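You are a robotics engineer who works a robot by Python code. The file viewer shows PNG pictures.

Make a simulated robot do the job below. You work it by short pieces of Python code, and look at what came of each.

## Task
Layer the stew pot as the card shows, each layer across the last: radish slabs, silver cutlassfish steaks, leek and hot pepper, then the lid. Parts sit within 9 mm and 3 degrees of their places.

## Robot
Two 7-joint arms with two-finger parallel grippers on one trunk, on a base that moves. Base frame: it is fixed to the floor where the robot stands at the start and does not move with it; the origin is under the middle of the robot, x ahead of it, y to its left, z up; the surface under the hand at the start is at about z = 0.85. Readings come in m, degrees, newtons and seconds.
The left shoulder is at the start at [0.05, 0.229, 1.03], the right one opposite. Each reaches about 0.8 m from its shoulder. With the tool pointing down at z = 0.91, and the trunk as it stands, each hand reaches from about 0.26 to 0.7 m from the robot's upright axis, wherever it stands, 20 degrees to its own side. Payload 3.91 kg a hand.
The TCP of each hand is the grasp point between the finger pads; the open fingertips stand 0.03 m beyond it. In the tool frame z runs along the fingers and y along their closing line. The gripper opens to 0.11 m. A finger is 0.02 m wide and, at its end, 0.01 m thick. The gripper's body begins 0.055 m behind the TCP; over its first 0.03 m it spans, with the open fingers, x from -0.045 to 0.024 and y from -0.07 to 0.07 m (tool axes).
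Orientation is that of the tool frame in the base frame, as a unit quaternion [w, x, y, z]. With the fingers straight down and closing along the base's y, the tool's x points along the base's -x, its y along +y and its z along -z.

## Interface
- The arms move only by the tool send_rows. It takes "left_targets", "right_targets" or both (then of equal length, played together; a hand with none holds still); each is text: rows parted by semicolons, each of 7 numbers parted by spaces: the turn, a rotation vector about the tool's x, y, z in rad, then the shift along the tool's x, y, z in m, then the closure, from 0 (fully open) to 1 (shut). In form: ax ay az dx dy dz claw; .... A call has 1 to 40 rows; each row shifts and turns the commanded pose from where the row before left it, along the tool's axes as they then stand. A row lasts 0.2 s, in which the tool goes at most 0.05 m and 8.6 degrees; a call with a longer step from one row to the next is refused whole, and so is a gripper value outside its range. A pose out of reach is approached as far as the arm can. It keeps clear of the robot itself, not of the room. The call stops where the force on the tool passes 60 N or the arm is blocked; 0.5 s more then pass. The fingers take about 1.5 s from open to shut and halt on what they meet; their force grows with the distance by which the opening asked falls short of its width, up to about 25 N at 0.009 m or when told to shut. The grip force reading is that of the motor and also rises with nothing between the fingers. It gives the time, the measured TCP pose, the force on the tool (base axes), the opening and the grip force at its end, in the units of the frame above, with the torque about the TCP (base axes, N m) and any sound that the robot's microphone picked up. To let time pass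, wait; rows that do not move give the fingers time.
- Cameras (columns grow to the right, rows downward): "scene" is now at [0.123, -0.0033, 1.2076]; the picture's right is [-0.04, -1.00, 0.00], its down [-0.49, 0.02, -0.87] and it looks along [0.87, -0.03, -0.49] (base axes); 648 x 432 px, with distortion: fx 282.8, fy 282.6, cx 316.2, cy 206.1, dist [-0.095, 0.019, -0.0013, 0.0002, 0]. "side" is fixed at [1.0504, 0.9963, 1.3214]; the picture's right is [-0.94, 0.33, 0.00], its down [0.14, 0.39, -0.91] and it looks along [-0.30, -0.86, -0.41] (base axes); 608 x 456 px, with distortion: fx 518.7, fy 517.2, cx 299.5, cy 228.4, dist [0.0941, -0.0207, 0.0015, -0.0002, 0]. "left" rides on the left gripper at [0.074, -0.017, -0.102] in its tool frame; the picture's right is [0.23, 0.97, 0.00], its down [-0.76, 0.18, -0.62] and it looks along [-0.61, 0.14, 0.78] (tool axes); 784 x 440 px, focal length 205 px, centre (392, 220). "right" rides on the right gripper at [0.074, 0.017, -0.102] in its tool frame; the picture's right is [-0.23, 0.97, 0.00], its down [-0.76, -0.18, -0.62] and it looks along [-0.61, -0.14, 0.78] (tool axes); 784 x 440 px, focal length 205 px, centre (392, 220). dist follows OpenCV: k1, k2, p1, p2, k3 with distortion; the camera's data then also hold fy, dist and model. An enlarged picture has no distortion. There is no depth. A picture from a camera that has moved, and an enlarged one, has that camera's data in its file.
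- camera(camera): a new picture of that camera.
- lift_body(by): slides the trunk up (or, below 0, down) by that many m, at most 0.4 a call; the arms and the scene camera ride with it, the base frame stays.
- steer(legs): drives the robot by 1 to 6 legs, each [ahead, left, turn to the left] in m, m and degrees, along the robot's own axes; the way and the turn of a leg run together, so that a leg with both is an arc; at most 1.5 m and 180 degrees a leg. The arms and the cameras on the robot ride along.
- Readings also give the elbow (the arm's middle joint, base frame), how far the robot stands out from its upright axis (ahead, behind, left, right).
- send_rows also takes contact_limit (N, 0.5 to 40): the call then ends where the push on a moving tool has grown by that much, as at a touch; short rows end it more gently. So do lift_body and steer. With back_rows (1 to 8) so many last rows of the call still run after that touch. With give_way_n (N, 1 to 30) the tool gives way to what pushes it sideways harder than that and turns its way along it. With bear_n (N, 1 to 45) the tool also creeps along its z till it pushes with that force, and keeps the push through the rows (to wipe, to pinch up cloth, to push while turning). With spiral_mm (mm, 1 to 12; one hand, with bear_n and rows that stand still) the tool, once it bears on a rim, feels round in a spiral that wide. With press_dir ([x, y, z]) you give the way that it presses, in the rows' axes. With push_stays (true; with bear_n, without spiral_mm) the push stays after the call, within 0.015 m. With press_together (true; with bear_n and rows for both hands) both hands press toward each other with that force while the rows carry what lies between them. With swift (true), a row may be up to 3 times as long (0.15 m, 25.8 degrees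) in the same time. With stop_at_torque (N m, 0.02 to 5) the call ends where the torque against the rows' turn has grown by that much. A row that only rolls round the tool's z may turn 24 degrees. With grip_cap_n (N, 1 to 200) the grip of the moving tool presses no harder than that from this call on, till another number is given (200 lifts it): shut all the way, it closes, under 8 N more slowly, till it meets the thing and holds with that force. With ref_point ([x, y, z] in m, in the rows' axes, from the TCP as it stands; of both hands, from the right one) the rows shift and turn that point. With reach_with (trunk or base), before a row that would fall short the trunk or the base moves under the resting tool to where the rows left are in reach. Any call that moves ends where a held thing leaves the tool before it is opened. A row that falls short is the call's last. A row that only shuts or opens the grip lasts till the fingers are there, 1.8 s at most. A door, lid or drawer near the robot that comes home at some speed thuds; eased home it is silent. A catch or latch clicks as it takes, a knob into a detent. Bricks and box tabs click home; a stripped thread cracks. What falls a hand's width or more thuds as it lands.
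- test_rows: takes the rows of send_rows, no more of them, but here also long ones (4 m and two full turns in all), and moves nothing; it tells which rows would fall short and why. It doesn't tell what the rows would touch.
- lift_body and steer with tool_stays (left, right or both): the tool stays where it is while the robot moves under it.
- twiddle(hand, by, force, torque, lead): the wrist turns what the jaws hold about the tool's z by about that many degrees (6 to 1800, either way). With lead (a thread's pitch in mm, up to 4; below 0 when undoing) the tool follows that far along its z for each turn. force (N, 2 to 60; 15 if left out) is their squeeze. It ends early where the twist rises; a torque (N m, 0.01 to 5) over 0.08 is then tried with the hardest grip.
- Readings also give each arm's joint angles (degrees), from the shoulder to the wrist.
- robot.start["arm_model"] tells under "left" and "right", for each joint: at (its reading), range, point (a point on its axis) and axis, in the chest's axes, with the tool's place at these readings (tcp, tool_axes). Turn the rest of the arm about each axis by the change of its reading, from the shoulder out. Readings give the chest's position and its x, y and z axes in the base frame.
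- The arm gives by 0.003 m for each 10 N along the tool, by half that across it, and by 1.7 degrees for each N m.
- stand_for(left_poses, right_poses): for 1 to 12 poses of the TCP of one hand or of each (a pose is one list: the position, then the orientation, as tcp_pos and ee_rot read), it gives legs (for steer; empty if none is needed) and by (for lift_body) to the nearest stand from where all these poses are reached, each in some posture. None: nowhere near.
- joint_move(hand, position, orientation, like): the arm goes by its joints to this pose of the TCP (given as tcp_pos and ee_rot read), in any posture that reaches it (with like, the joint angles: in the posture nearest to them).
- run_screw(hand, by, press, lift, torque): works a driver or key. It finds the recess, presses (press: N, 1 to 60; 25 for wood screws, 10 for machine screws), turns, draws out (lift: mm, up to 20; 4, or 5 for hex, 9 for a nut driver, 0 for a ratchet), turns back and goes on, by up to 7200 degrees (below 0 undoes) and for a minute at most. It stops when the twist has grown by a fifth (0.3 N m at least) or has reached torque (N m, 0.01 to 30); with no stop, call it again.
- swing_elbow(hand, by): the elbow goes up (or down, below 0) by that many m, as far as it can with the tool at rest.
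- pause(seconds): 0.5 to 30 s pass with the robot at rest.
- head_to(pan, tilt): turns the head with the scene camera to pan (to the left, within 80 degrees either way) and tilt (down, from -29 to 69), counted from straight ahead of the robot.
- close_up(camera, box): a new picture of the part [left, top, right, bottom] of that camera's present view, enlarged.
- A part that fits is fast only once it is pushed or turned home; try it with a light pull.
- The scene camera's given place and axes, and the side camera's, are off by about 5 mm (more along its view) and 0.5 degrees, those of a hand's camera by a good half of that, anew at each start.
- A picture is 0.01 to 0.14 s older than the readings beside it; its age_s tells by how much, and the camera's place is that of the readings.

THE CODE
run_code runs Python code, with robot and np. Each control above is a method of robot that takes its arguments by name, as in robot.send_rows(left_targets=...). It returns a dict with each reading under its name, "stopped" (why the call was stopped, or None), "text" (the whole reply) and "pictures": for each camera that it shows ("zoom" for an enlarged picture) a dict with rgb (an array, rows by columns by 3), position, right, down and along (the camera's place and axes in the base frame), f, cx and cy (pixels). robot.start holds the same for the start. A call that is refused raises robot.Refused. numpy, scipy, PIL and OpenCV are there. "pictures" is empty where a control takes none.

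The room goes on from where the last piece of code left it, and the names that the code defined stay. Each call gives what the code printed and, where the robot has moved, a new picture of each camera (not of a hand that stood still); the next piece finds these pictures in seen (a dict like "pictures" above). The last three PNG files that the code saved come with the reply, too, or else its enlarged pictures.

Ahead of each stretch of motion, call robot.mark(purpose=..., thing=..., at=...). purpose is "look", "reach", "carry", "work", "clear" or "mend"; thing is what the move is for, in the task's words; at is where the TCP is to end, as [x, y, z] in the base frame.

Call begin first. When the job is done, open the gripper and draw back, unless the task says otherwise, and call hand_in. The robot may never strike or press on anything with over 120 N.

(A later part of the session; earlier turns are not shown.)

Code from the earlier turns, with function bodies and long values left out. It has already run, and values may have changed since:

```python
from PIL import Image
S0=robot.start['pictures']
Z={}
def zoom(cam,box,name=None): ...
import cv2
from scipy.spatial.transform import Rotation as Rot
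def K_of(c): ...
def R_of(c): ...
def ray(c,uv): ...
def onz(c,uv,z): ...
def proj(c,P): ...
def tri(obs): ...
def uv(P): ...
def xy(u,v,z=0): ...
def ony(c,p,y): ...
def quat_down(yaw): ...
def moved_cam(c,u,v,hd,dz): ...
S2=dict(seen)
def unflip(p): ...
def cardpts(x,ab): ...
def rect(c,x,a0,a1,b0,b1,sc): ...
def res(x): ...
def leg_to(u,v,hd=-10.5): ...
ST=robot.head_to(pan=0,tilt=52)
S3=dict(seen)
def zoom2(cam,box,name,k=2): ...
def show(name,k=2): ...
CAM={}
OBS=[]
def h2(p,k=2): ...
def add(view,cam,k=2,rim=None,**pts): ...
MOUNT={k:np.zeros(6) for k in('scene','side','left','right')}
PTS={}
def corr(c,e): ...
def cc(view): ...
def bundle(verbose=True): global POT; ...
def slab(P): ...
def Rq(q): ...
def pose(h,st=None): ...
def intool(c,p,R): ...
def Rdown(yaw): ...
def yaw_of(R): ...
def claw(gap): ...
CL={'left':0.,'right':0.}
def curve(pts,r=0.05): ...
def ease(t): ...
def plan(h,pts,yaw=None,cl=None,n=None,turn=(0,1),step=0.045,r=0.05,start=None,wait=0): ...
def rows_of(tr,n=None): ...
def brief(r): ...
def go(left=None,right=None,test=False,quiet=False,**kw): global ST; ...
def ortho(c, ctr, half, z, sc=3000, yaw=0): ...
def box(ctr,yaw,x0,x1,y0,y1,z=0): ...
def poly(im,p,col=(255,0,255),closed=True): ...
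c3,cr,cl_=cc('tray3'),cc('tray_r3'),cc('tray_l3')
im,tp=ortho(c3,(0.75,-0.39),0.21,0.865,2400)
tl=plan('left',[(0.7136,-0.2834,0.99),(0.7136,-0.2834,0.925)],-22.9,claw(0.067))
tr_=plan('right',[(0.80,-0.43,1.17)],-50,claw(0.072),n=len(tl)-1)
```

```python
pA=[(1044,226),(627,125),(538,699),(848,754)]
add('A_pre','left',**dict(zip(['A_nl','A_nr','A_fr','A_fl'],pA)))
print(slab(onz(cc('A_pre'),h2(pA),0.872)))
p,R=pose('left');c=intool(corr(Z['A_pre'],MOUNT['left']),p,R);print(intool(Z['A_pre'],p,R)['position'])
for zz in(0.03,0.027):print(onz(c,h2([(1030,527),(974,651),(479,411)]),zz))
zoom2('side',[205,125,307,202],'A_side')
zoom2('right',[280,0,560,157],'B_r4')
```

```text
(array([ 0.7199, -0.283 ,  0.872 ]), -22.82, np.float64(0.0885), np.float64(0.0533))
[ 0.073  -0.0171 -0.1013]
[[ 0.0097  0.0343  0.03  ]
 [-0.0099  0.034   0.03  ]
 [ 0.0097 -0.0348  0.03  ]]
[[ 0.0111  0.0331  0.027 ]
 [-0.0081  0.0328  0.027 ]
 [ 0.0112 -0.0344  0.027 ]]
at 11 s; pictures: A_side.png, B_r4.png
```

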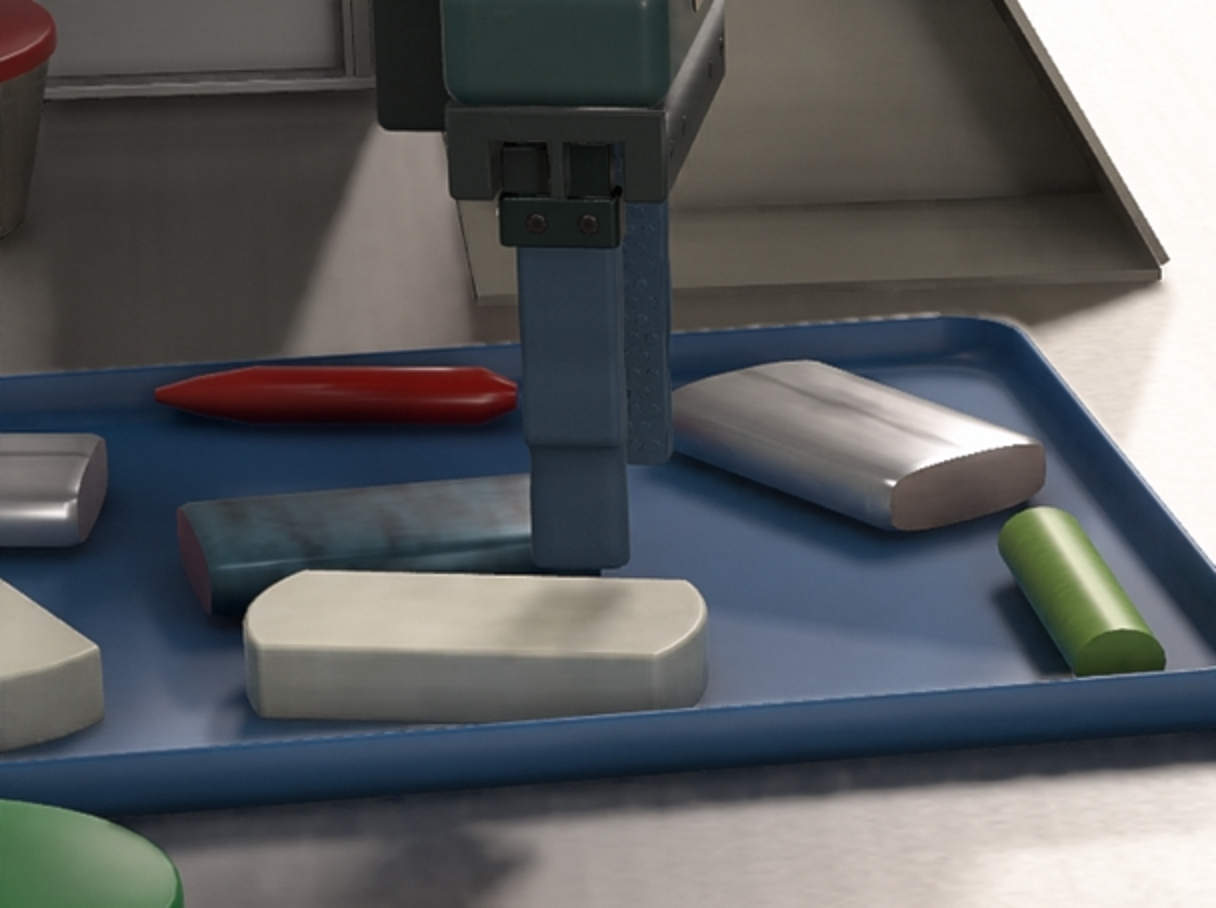

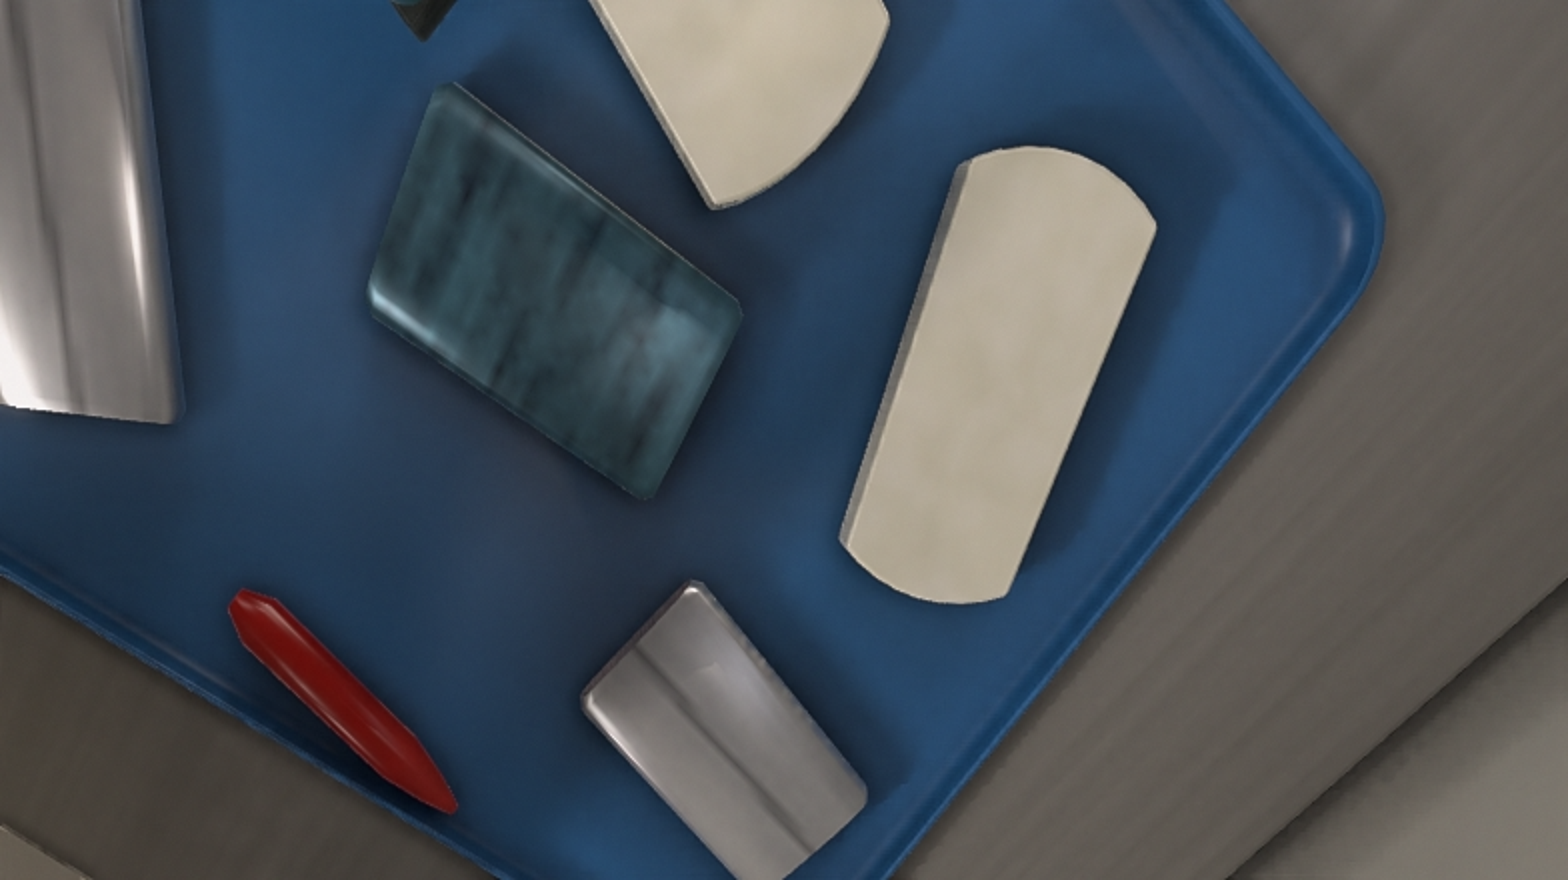

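```python
CAM['A_side']='side';cs=cc('A_side')
p,R=pose('left')
F=p+R.apply([(0.01,0.043,0.028),(-0.01,0.043,0.028),(0.01,-0.033,0.028),(-0.01,-0.033,0.028)])
print(proj(cs,F)*2)
print(proj(cs,[PTS['A_'+k] for k in('nl','nr','fr','fl')])*2)
z=zoom2('scene',[290,165,410,245],'A_head');print(proj(corr(z,MOUNT['scene']),F)*2)
pB=[(1157,227),(972,159),(846,545),(1006,596)]
add('B_r4','right',A_fl=(888,20),A_fr=(716,207),ptip=(455,810),**dict(zip(['B_fl','B_nl','B_nr','B_fr'],pB)))
print(slab(onz(cc('B_r4'),h2(pB),0.872)))
z=zoom2('side',[150,0,252,77],'R_side');p,R=pose('right');print(proj(corr(z,MOUNT['side']),p+R.apply([(0.01,0.036,0.028),(0.01,-0.036,0.028)]))*2)
```

```text
[[623.5658 561.4377]
 [532.2164 560.0343]
 [665.5953 459.0076]
 [578.7288 457.7445]]
[[792.5233 652.9671]
 [816.571  575.1333]
 [434.5079 566.3091]
 [394.5849 641.5467]]
[[376.9711 449.0827]
 [398.2709 366.615 ]
 [795.2037 521.7847]
 [807.6776 436.1853]]
(array([ 0.8627, -0.3295,  0.872 ]), -77.16, np.float64(0.0887), np.float64(0.0528))
[[587.9932 773.6758]
 [798.8414 737.2541]]
at 11 s; pictures: A_head.png, R_side.png
```

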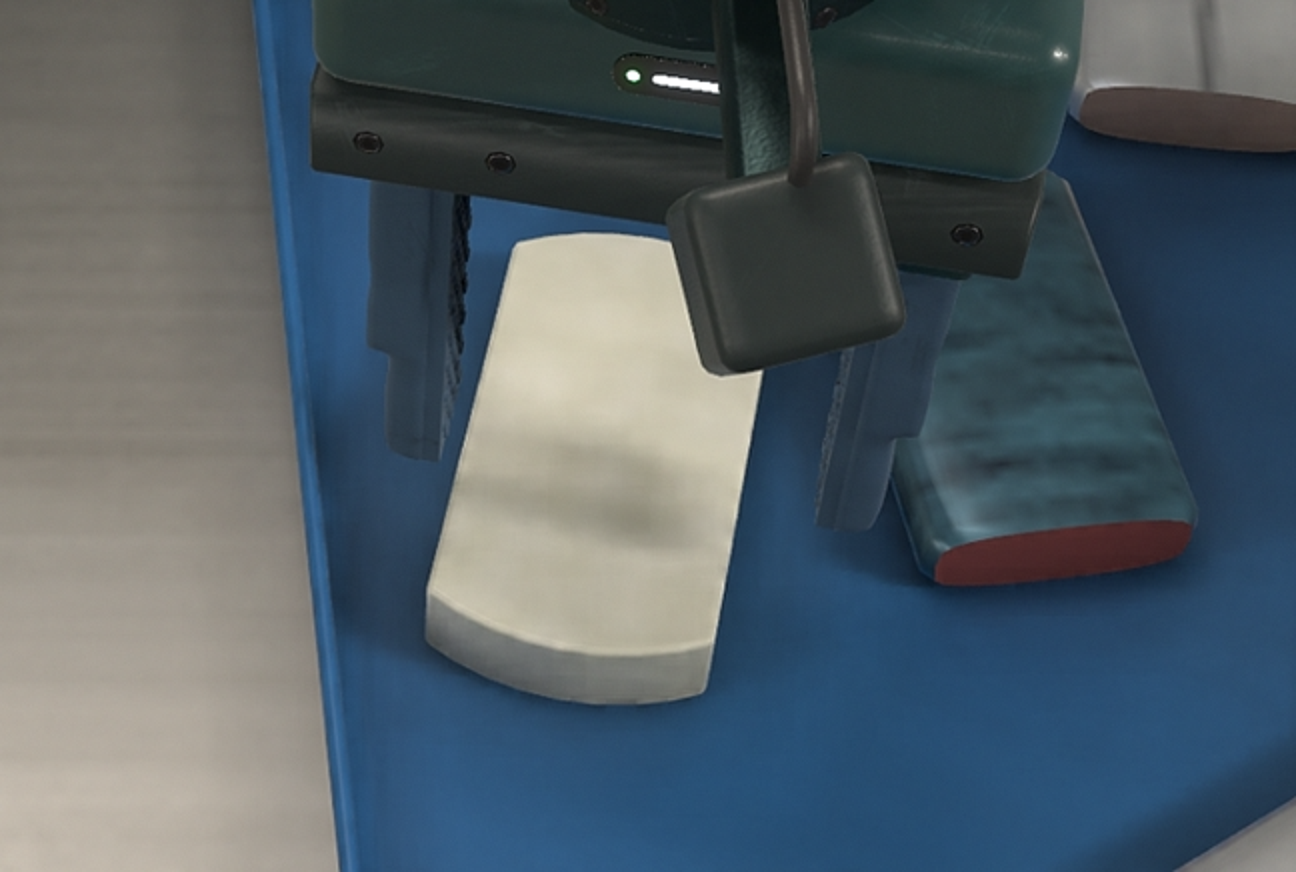

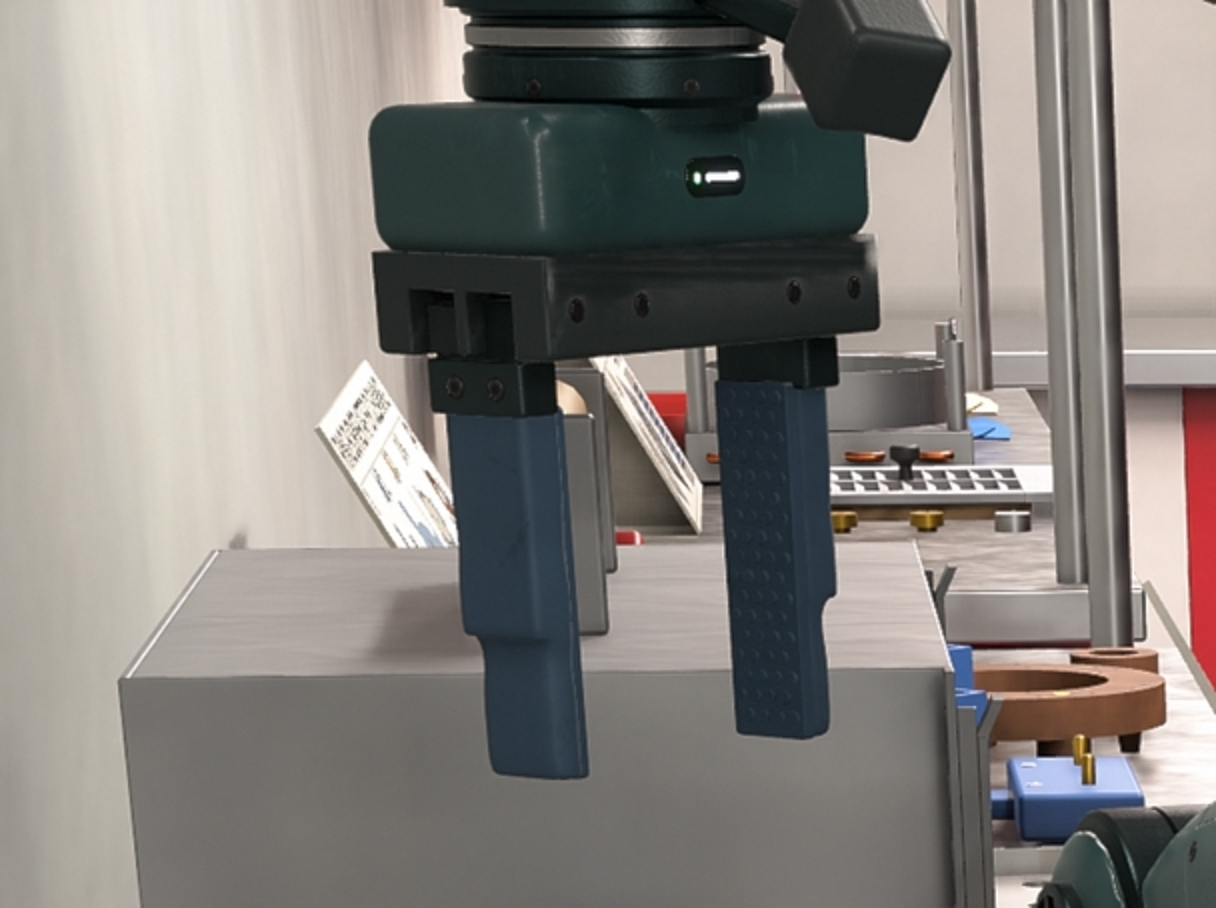

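```python
CAM['A_head']='scene'
print('head',onz(cc('A_head'),h2([(432,593),(714,643),(514,243)]),0.872))
print('right',onz(cc('B_r4'),h2([(888,20),(716,207)]),0.872))
print('side',onz(cc('A_side'),h2([(657,655),(686,580),(305,570),(258,645)]),0.872))
print('old',[PTS['A_'+k] for k in('nl','nr','fr','fl')])
a=zoom('side',[178,140,280,217])
Image.fromarray(np.hstack([Z['tray_s2']['rgb'],a['rgb'],Z['A_side']['rgb']])).save('cmp.png')
n=robot.camera(camera='side')['pictures']['side']['rgb']
Image.fromarray(np.hstack([S3['side']['rgb'][130:210,160:320],seen['side']['rgb'][130:210,160:320],n[130:210,160:320]])).resize((1920,320),Image.BICUBIC).save('cmp2.png')
```

```text
head [[ 0.7058 -0.2477  0.872 ]
 [ 0.6856 -0.2961  0.872 ]
 [ 0.7882 -0.282   0.872 ]]
right [[ 0.7936 -0.2815  0.872 ]
 [ 0.7734 -0.3301  0.872 ]]
side [[ 0.7123 -0.2486  0.872 ]
 [ 0.6919 -0.2968  0.872 ]
 [ 0.7725 -0.3327  0.872 ]
 [ 0.794  -0.2843  0.872 ]]
old [array([ 0.6831, -0.2415,  0.8713]), array([ 0.6625, -0.2907,  0.8717]), array([ 0.7438, -0.3251,  0.872 ]), array([ 0.7649, -0.2761,  0.872 ])]
at 11 s; pictures: cmp.png, cmp2.png
```

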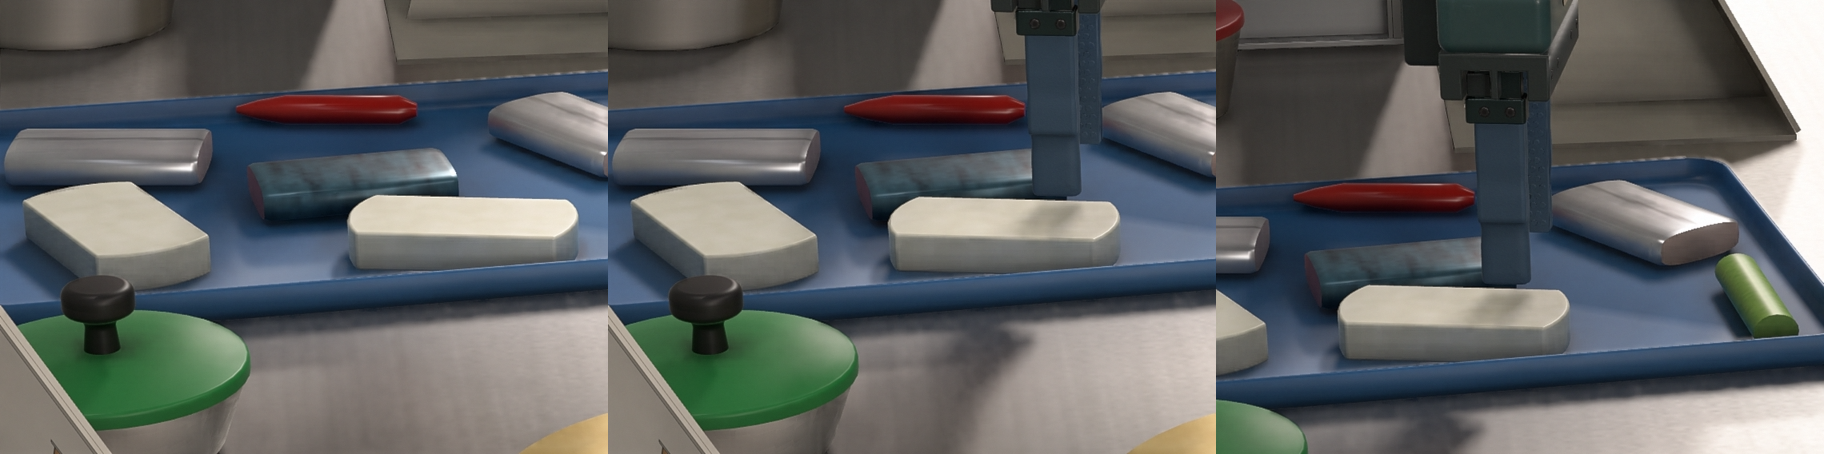

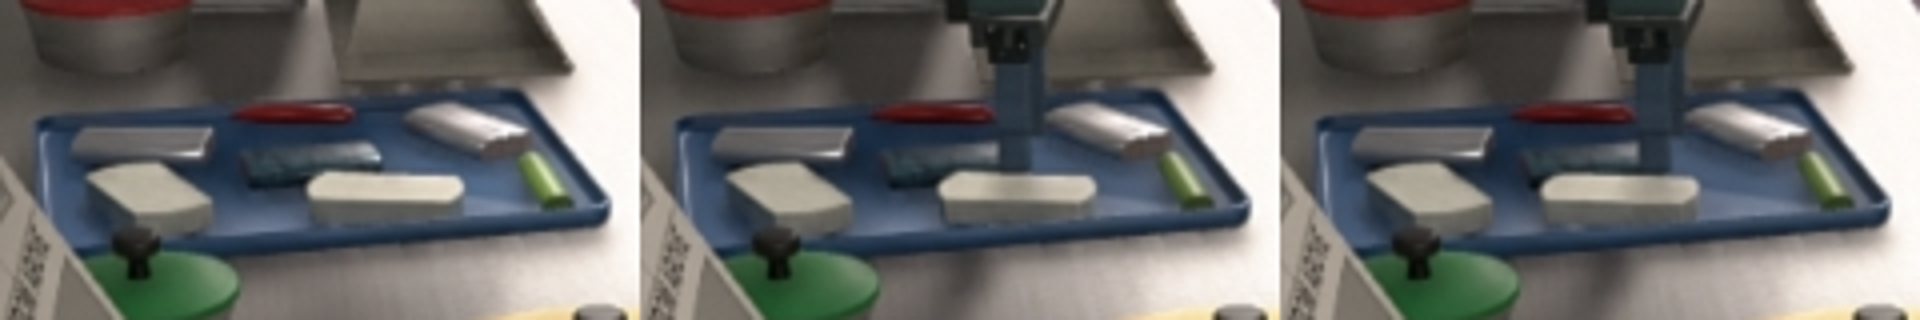

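```python
OBS[:]=[o for o in OBS if not(o[0] in('A_pre','B_r4') and o[1].startswith('A_'))]
for k in('A_pre','A_side','A_head'):CAM.pop(k)
def cz(cam,box,name=None):
    z=zoom(cam,box)
    if name:Z[name]=z
    return corr(z,MOUNT[cam])
c=cz('left',[240,100,540,268],'A_pre2');show('A_pre2')
im,tp=ortho(c,(0.7428,-0.290),0.1,0.872,5000,-22.9)
ctr=(0.7428,-0.2895)
poly(im,tp(box(ctr,-22.9,-.0443,.0443,-.0266,.0266)),(0,255,0))
for s in(1,-1):poly(im,tp(box(ctr,-22.9,-.01,.01,s*.033,s*.043)))
Image.fromarray(im).save('o.png')
```

```text
at 11 s; pictures: A_pre2.png, o.png
```

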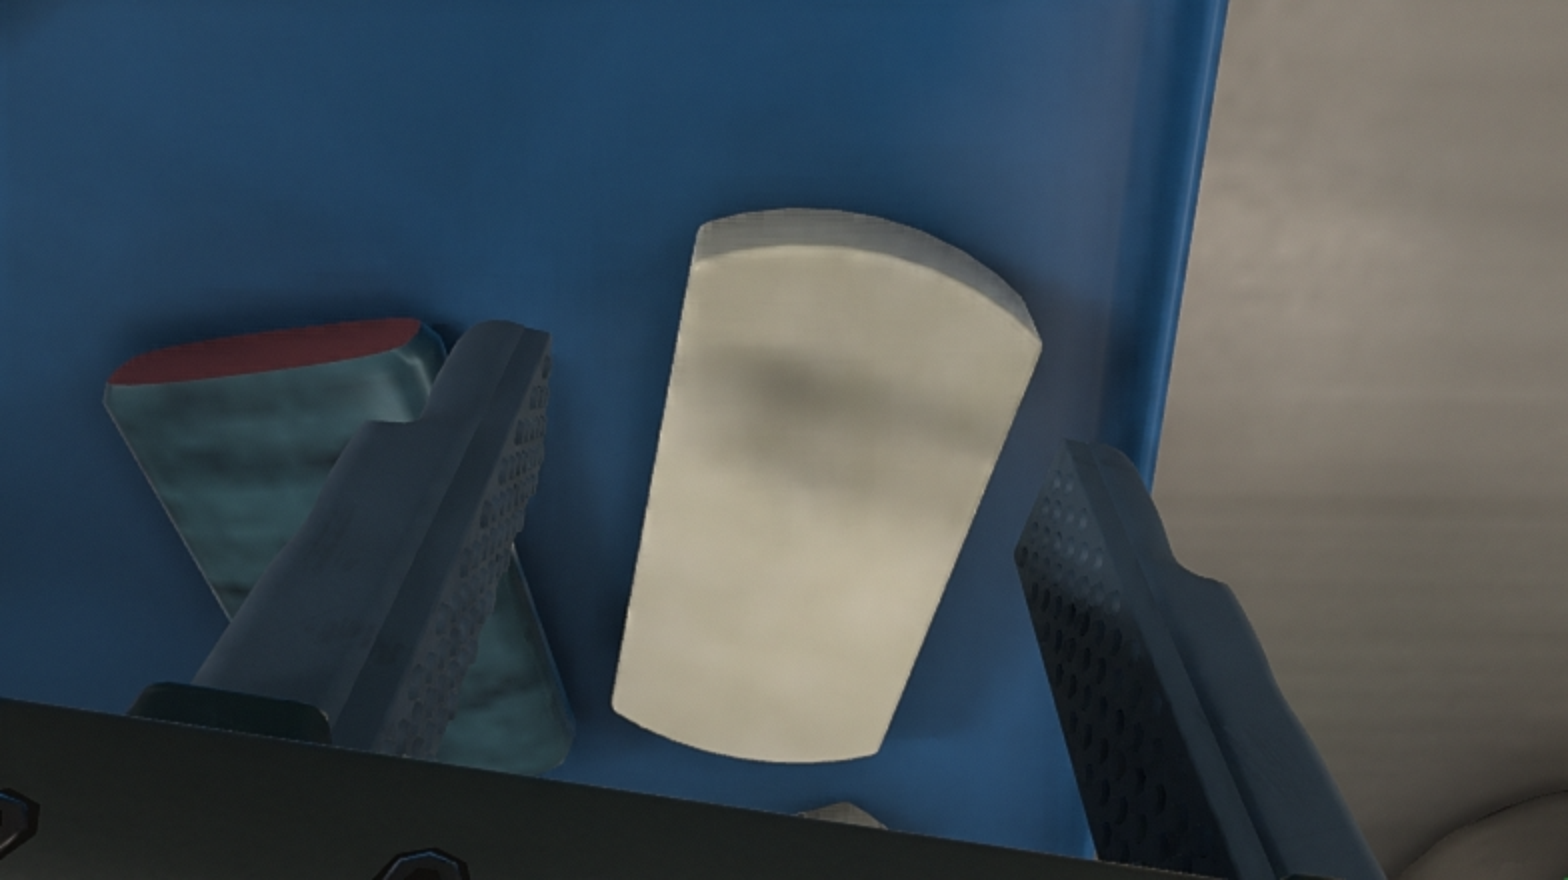

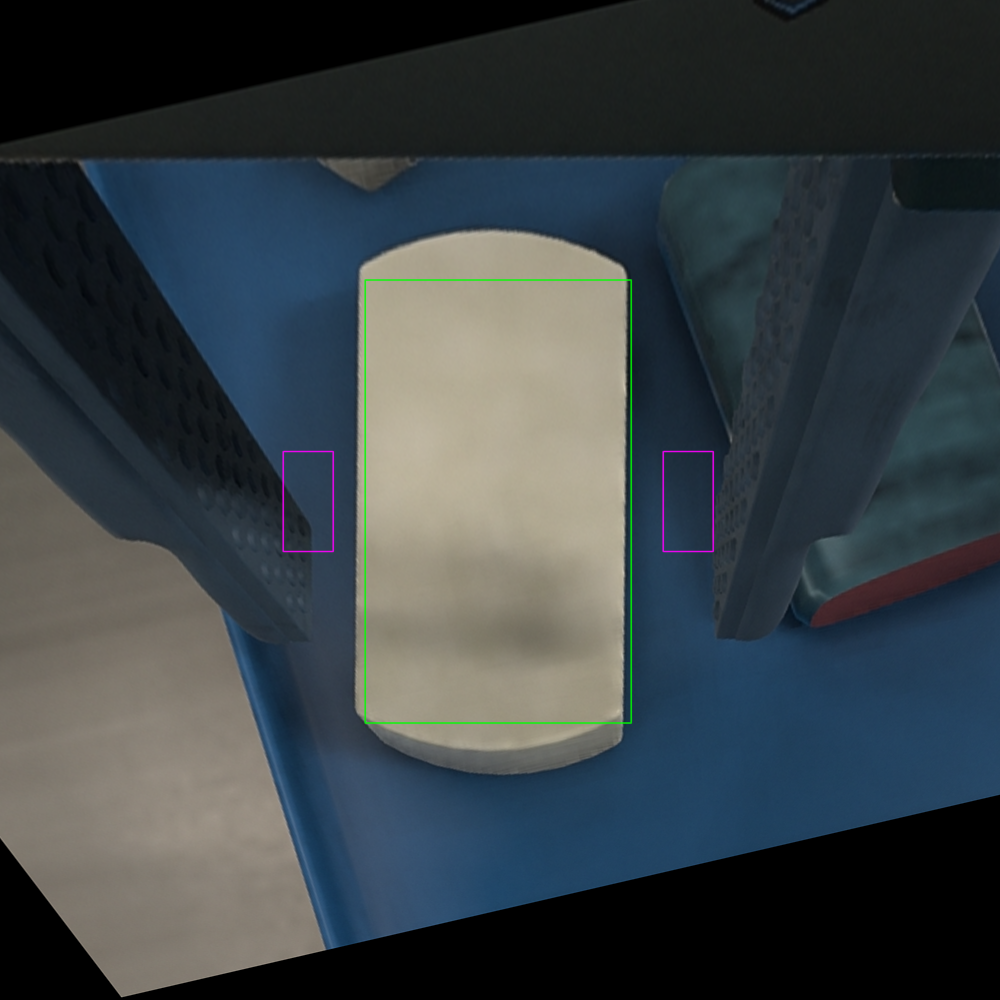

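```python
def grip(h,cl,n=1,**kw):
    global ST
    ST=robot.send_rows(**{h+'_targets':'; '.join(['0 0 0 0 0 0 %.4f'%cl]*n)},**kw);CL[h]=cl;brief(ST);return ST
robot.mark(purpose='reach',thing='radish slab',at=[0.745,-0.2892,0.888])
go(left=plan('left',[(0.745,-0.2892,0.915),(0.745,-0.2892,0.888)],-23.3,n=6,r=0.01))
if not ST['stopped'] and abs(ST['left_contact_force'][2])<3: grip('left',1,grip_cap_n=15)
c=cz('left',[250,90,550,258],'A_in');show('A_in')
```

```text
t 13.1 stopped None chest [0.2847, -0.1539, 1.1786]
left [0.7475, -0.2886, 0.8864] yaw -23.5 z [-0.0032 -0.0055] F [-0.8, 0.0, 0.8] gap 0.0662 0.0 
   q [87.9, 0.2, -107.1, 70.1, -85.8, 73.0, -123.9] elb [0.6735, -0.0094, 1.1636]
right [0.8006, -0.4294, 1.1707] yaw -49.8 z [ 0.0018 -0.0008] F [-0.6, -0.4, -0.3] gap 0.072 0.2 
   q [114.8, 26.2, -99.8, 64.0, -70.6, 101.0, -102.4] elb [0.5328, -0.5488, 1.2982]
>> left joints allow a turn about the tool's z of: [40.0, -300.0]
t 14.3 stopped None chest [0.2847, -0.154, 1.1786]
left [0.7445, -0.2883, 0.887] yaw -23.5 z [-0.0012 -0.0059] F [-0.5, 0.0, 0.2] gap 0.0519 14.0 
   q [88.0, 0.2, -107.1, 70.4, -85.9, 73.0, -123.6] elb [0.6746, -0.0072, 1.1646]
right [0.8005, -0.4295, 1.1707] yaw -49.8 z [ 0.0018 -0.0008] F [-1.0, -0.3, -0.5] gap 0.072 0.1 
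   q [114.8, 26.2, -99.8, 64.0, -70.6, 101.0, -102.4] elb [0.5328, -0.5488, 1.2982]
>> left joints allow a turn about the tool's z of: [40.0, -300.0]
at 14 s; pictures: scene, left, side, A_in.png
```

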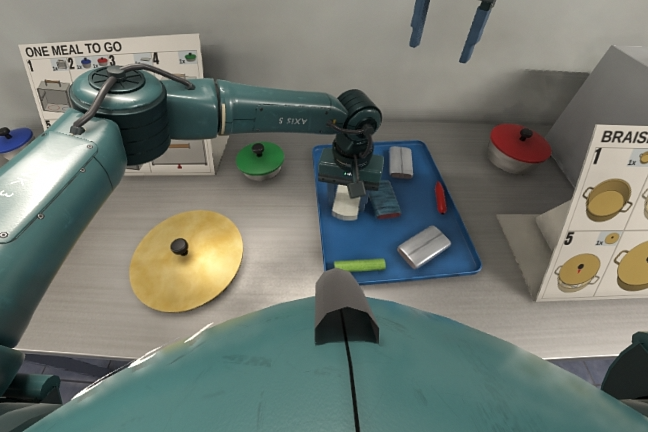

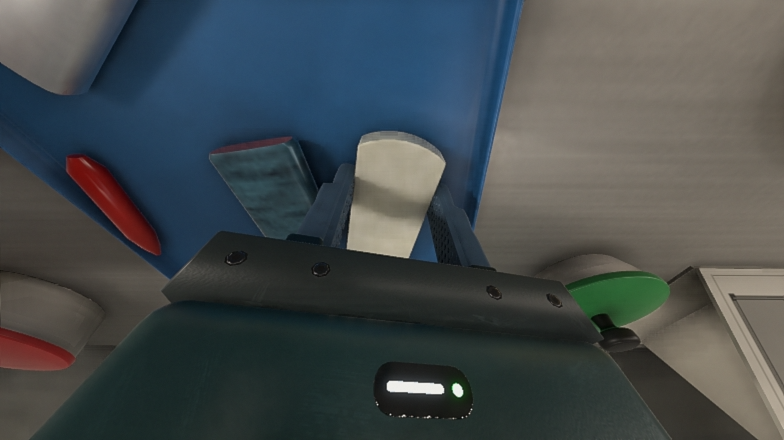

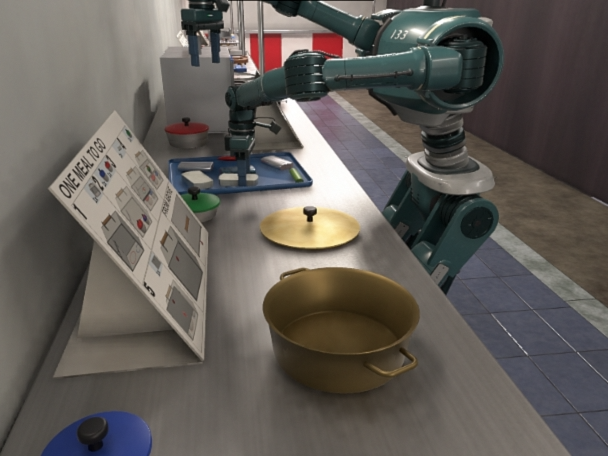

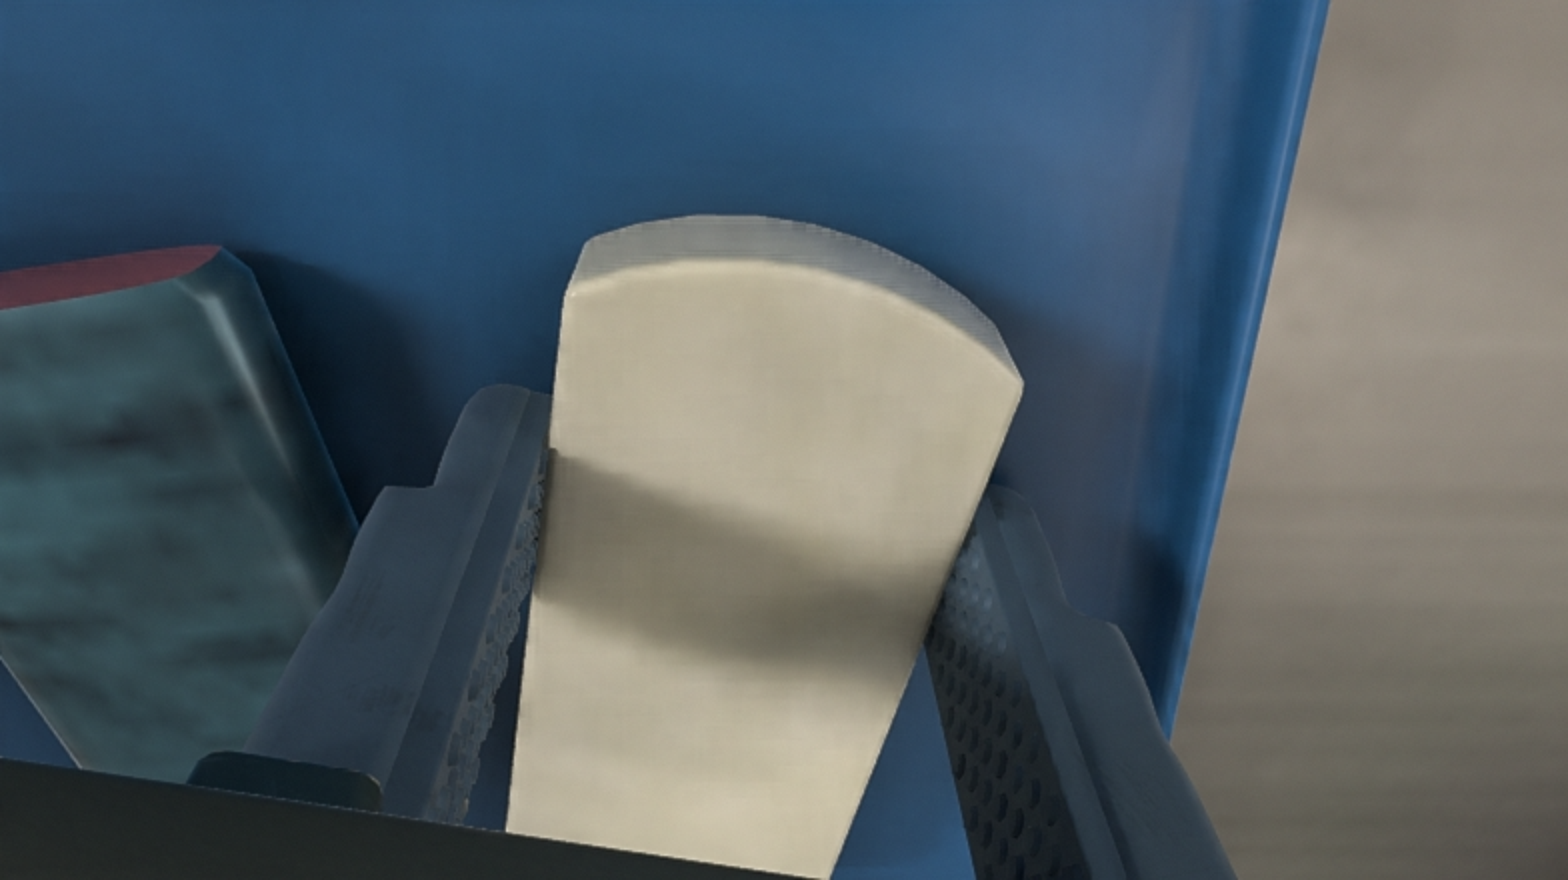

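```python
p,R=pose('left');print(onz(c,h2([(1021,386),(567,296),(508,820),(835,865)]),0.872),p)
robot.mark(purpose='reach',thing='second radish slab',at=[0.8627,-0.3305,0.888])
tl=plan('left',[(0.745,-0.289,0.99),(0.688,-0.046,1.02)],10,turn=(0.25,1),r=0.06)
tr_=plan('right',[(0.8627,-0.3305,1.0),(0.8627,-0.3305,0.925)],-77.1,wait=3,n=len(tl)-4)
print(len(tl),len(tr_),min(np.linalg.norm(a[0]-b[0]) for a,b in zip(tl,tr_)))
go(tl,tr_)
c=cz('right',[250,90,550,258],'B_pre');show('B_pre')
```

```text
[[ 0.7288 -0.2546  0.872 ]
 [ 0.7095 -0.3024  0.872 ]
 [ 0.7857 -0.3346  0.872 ]
 [ 0.8051 -0.2862  0.872 ]] [ 0.7445 -0.2883  0.887 ]
13 13 0.23464348747796607
t 17.2 stopped None chest [0.2847, -0.1539, 1.1793]
left [0.6894, -0.0451, 1.0203] yaw 10.0 z [-0.004  -0.0003] F [0.6, -0.4, -1.4] gap 0.0516 13.2 
   q [109.1, 48.7, -105.8, 121.0, -79.7, 82.6, -90.2] elb [0.6165, 0.2474, 1.2464]
right [0.8601, -0.3302, 0.925] yaw -77.2 z [ 0.0019 -0.0041] F [-0.1, 0.3, -0.4] gap 0.072 0.1 
   q [91.2, 6.8, -109.5, 48.5, -76.3, 76.5, -72.9] elb [0.5996, -0.458, 1.1816]
>> left joints allow a turn about the tool's z of: [80.0, -270.0]
>> right joints allow a turn about the tool's z of: [250.0, -100.0]
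at 17 s; pictures: scene, right, left, side, B_pre.png
```

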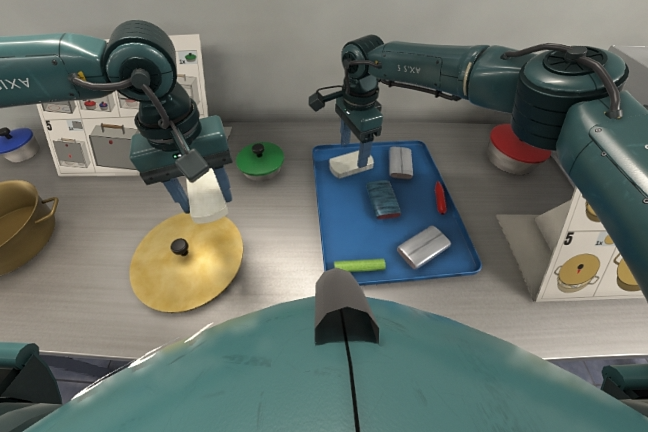

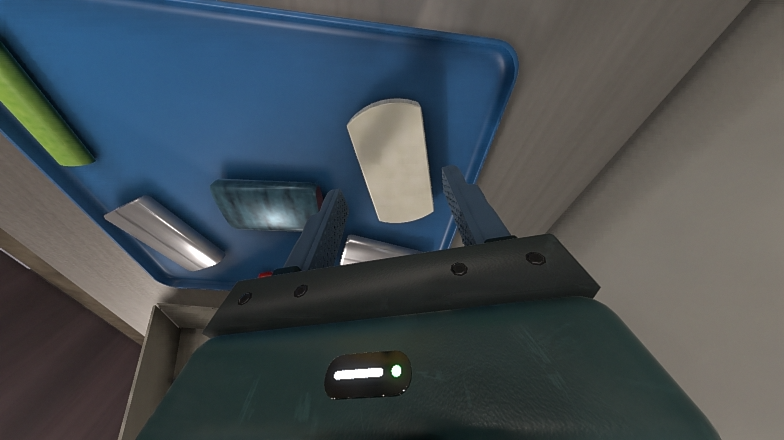

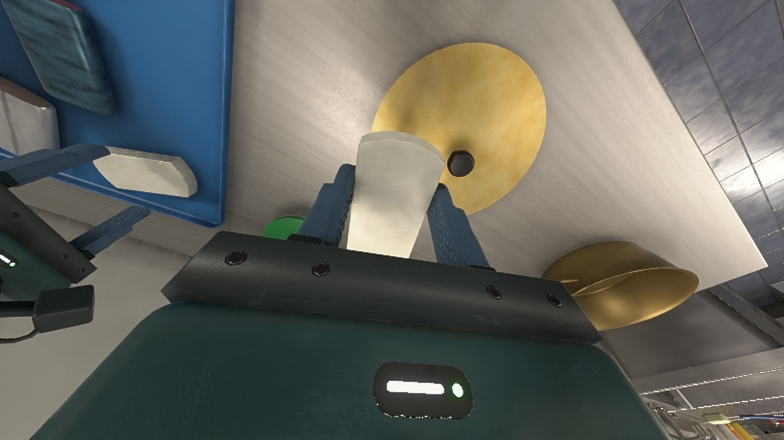

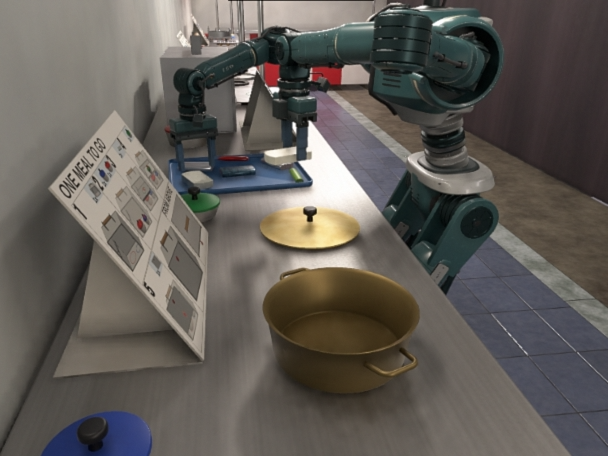

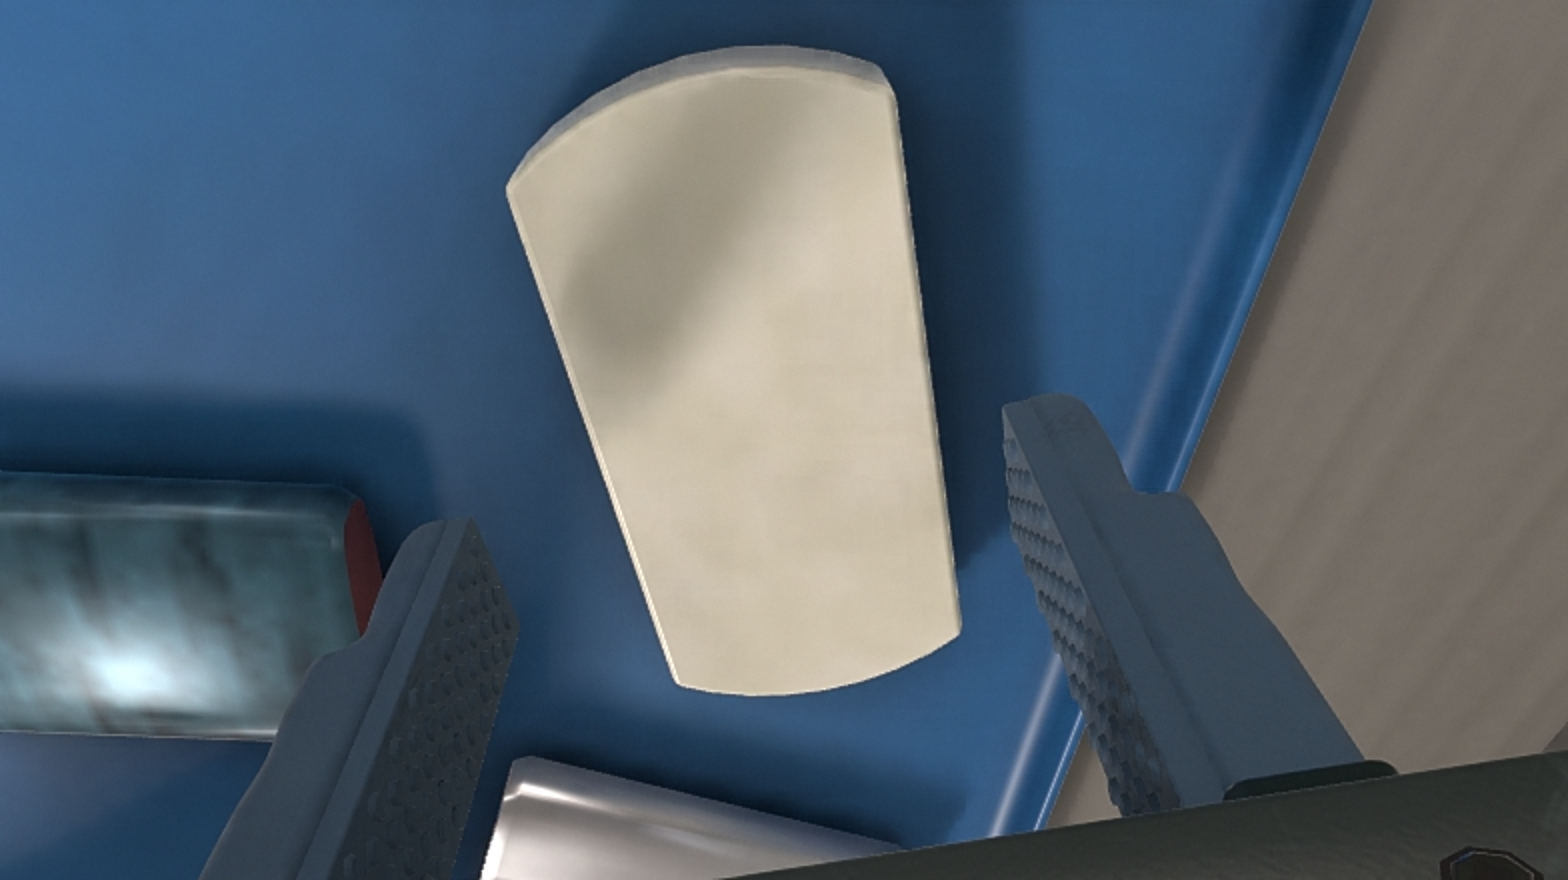

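```python
pB=[(896,97),(508,192),(678,685),(961,632)]
print(slab(onz(c,h2(pB),0.872)))
c2=cz('right',[250,90,550,258]);print('diff',np.abs(c2['rgb'].astype(int)-c['rgb']).max(-1).__gt__(60).sum())
add('B_pre','right',**dict(zip(['B_fl','B_nl','B_nr','B_fr'],pB)))
p,R=pose('right');print(intool(Z['B_pre'],p,R)['position']);print(onz(intool(c,p,R),h2([(1002,405),(473,517),(520,628)]),0.029))
bundle()
zoom2('left',[340,35,660,215],'lid_l5')
zoom2('side',[240,105,342,182],'A_side5')
```

```text
(array([ 0.8634, -0.3302,  0.872 ]), -77.35, np.float64(0.0883), np.float64(0.053))
diff 0
[ 0.0734  0.0173 -0.1027]
[[ 0.0093  0.0366  0.029 ]
 [ 0.009  -0.0373  0.029 ]
 [-0.0106 -0.0375  0.029 ]]
B_pre 0.56 [-0.0001  0.     -0.0003 -0.0003  0.0002 -0.0002]
B_r4 0.37 [-0.0002  0.0005  0.0004 -0.0006 -0.0003  0.0002]
pot0 1.74 [ 0.0005  0.0001 -0.0002  0.0009  0.0017 -0.002 ]
pot_l3 0.53 [-0.0001  0.0004  0.0002 -0.0005 -0.0007  0.0002]
pot_r2 0.74 [ 0.0006 -0.     -0.0002  0.0006 -0.0001 -0.0008]
pot_s 0.54 [ 0.  0.  0. -0.  0. -0.]
tray0 1.3 [-0.0002  0.0004 -0.0002 -0.0011 -0.0006 -0.    ]
tray1 0.73 [-0.0002 -0.0004 -0.0001  0.0001 -0.0003  0.0008]
tray2 0.72 [-0.0005 -0.0006  0.0004  0.0009 -0.0008  0.0009]
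tray3 0.59 [ 0.      0.0003  0.     -0.0006 -0.0003  0.0005]
tray_l2 1.19 [-0.0006 -0.0006 -0.      0.     -0.0007  0.0007]
tray_l3 0.62 [ 0.0007  0.0002  0.0001  0.      0.0007 -0.0002]
tray_r3 0.66 [-0.0002 -0.0004  0.      0.0004 -0.0002 -0.0003]
tray_s2 0.56 [-0.  0. -0.  0. -0.  0.]
scene [-0.0056 -0.0022 -0.0047  0.0045 -0.0047  0.0038] [0.0017 0.0018 0.0017 0.0019 0.0021 0.0016]
side [ 0.0025  0.0045  0.0014  0.002   0.0049 -0.0004] [0.0025 0.0026 0.0036 0.0017 0.0019 0.0023]
left [ 0.0002  0.0005  0.0033 -0.0032 -0.0049  0.0048] [0.0013 0.0016 0.0018 0.0023 0.0017 0.0017]
right [ 0.0005  0.0005 -0.0006  0.0014 -0.0027 -0.0075] [0.0012 0.0014 0.0017 0.0022 0.0019 0.0019]
A_fl [ 0.7657 -0.2755  0.8716] [0.0011 0.0012 0.0019]
A_fr [ 0.7446 -0.3246  0.8715] [0.0011 0.0012 0.0019]
A_nl [ 0.6838 -0.241   0.8709] [0.0011 0.0011 0.0018]
A_nr [ 0.6632 -0.2902  0.8713] [0.0011 0.0011 0.0019]
B_fl [ 0.8797 -0.2821  0.8713] [0.0012 0.0012 0.0019]
B_fr [ 0.8992 -0.3688  0.8712] [0.0012 0.0012 0.0019]
B_nl [ 0.8278 -0.2937  0.8717] [0.0011 0.0012 0.0019]
B_nlb [ 0.8286 -0.2939  0.8545] [0.0012 0.0013 0.0019]
B_nr [ 0.8479 -0.3803  0.8723] [0.0012 0.0012 0.0019]
ptip [ 0.7724 -0.5119  0.8625] [0.0012 0.0013 0.002 ]
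st [ 0.6652 -0.6051  0.8537] [0.0012 0.0016 0.002 ]
pot [0.7901 0.4399 0.9242 0.1071] [0.0016 0.002  0.0018 0.0003]
at 17 s; pictures: lid_l5.png, A_side5.png
```

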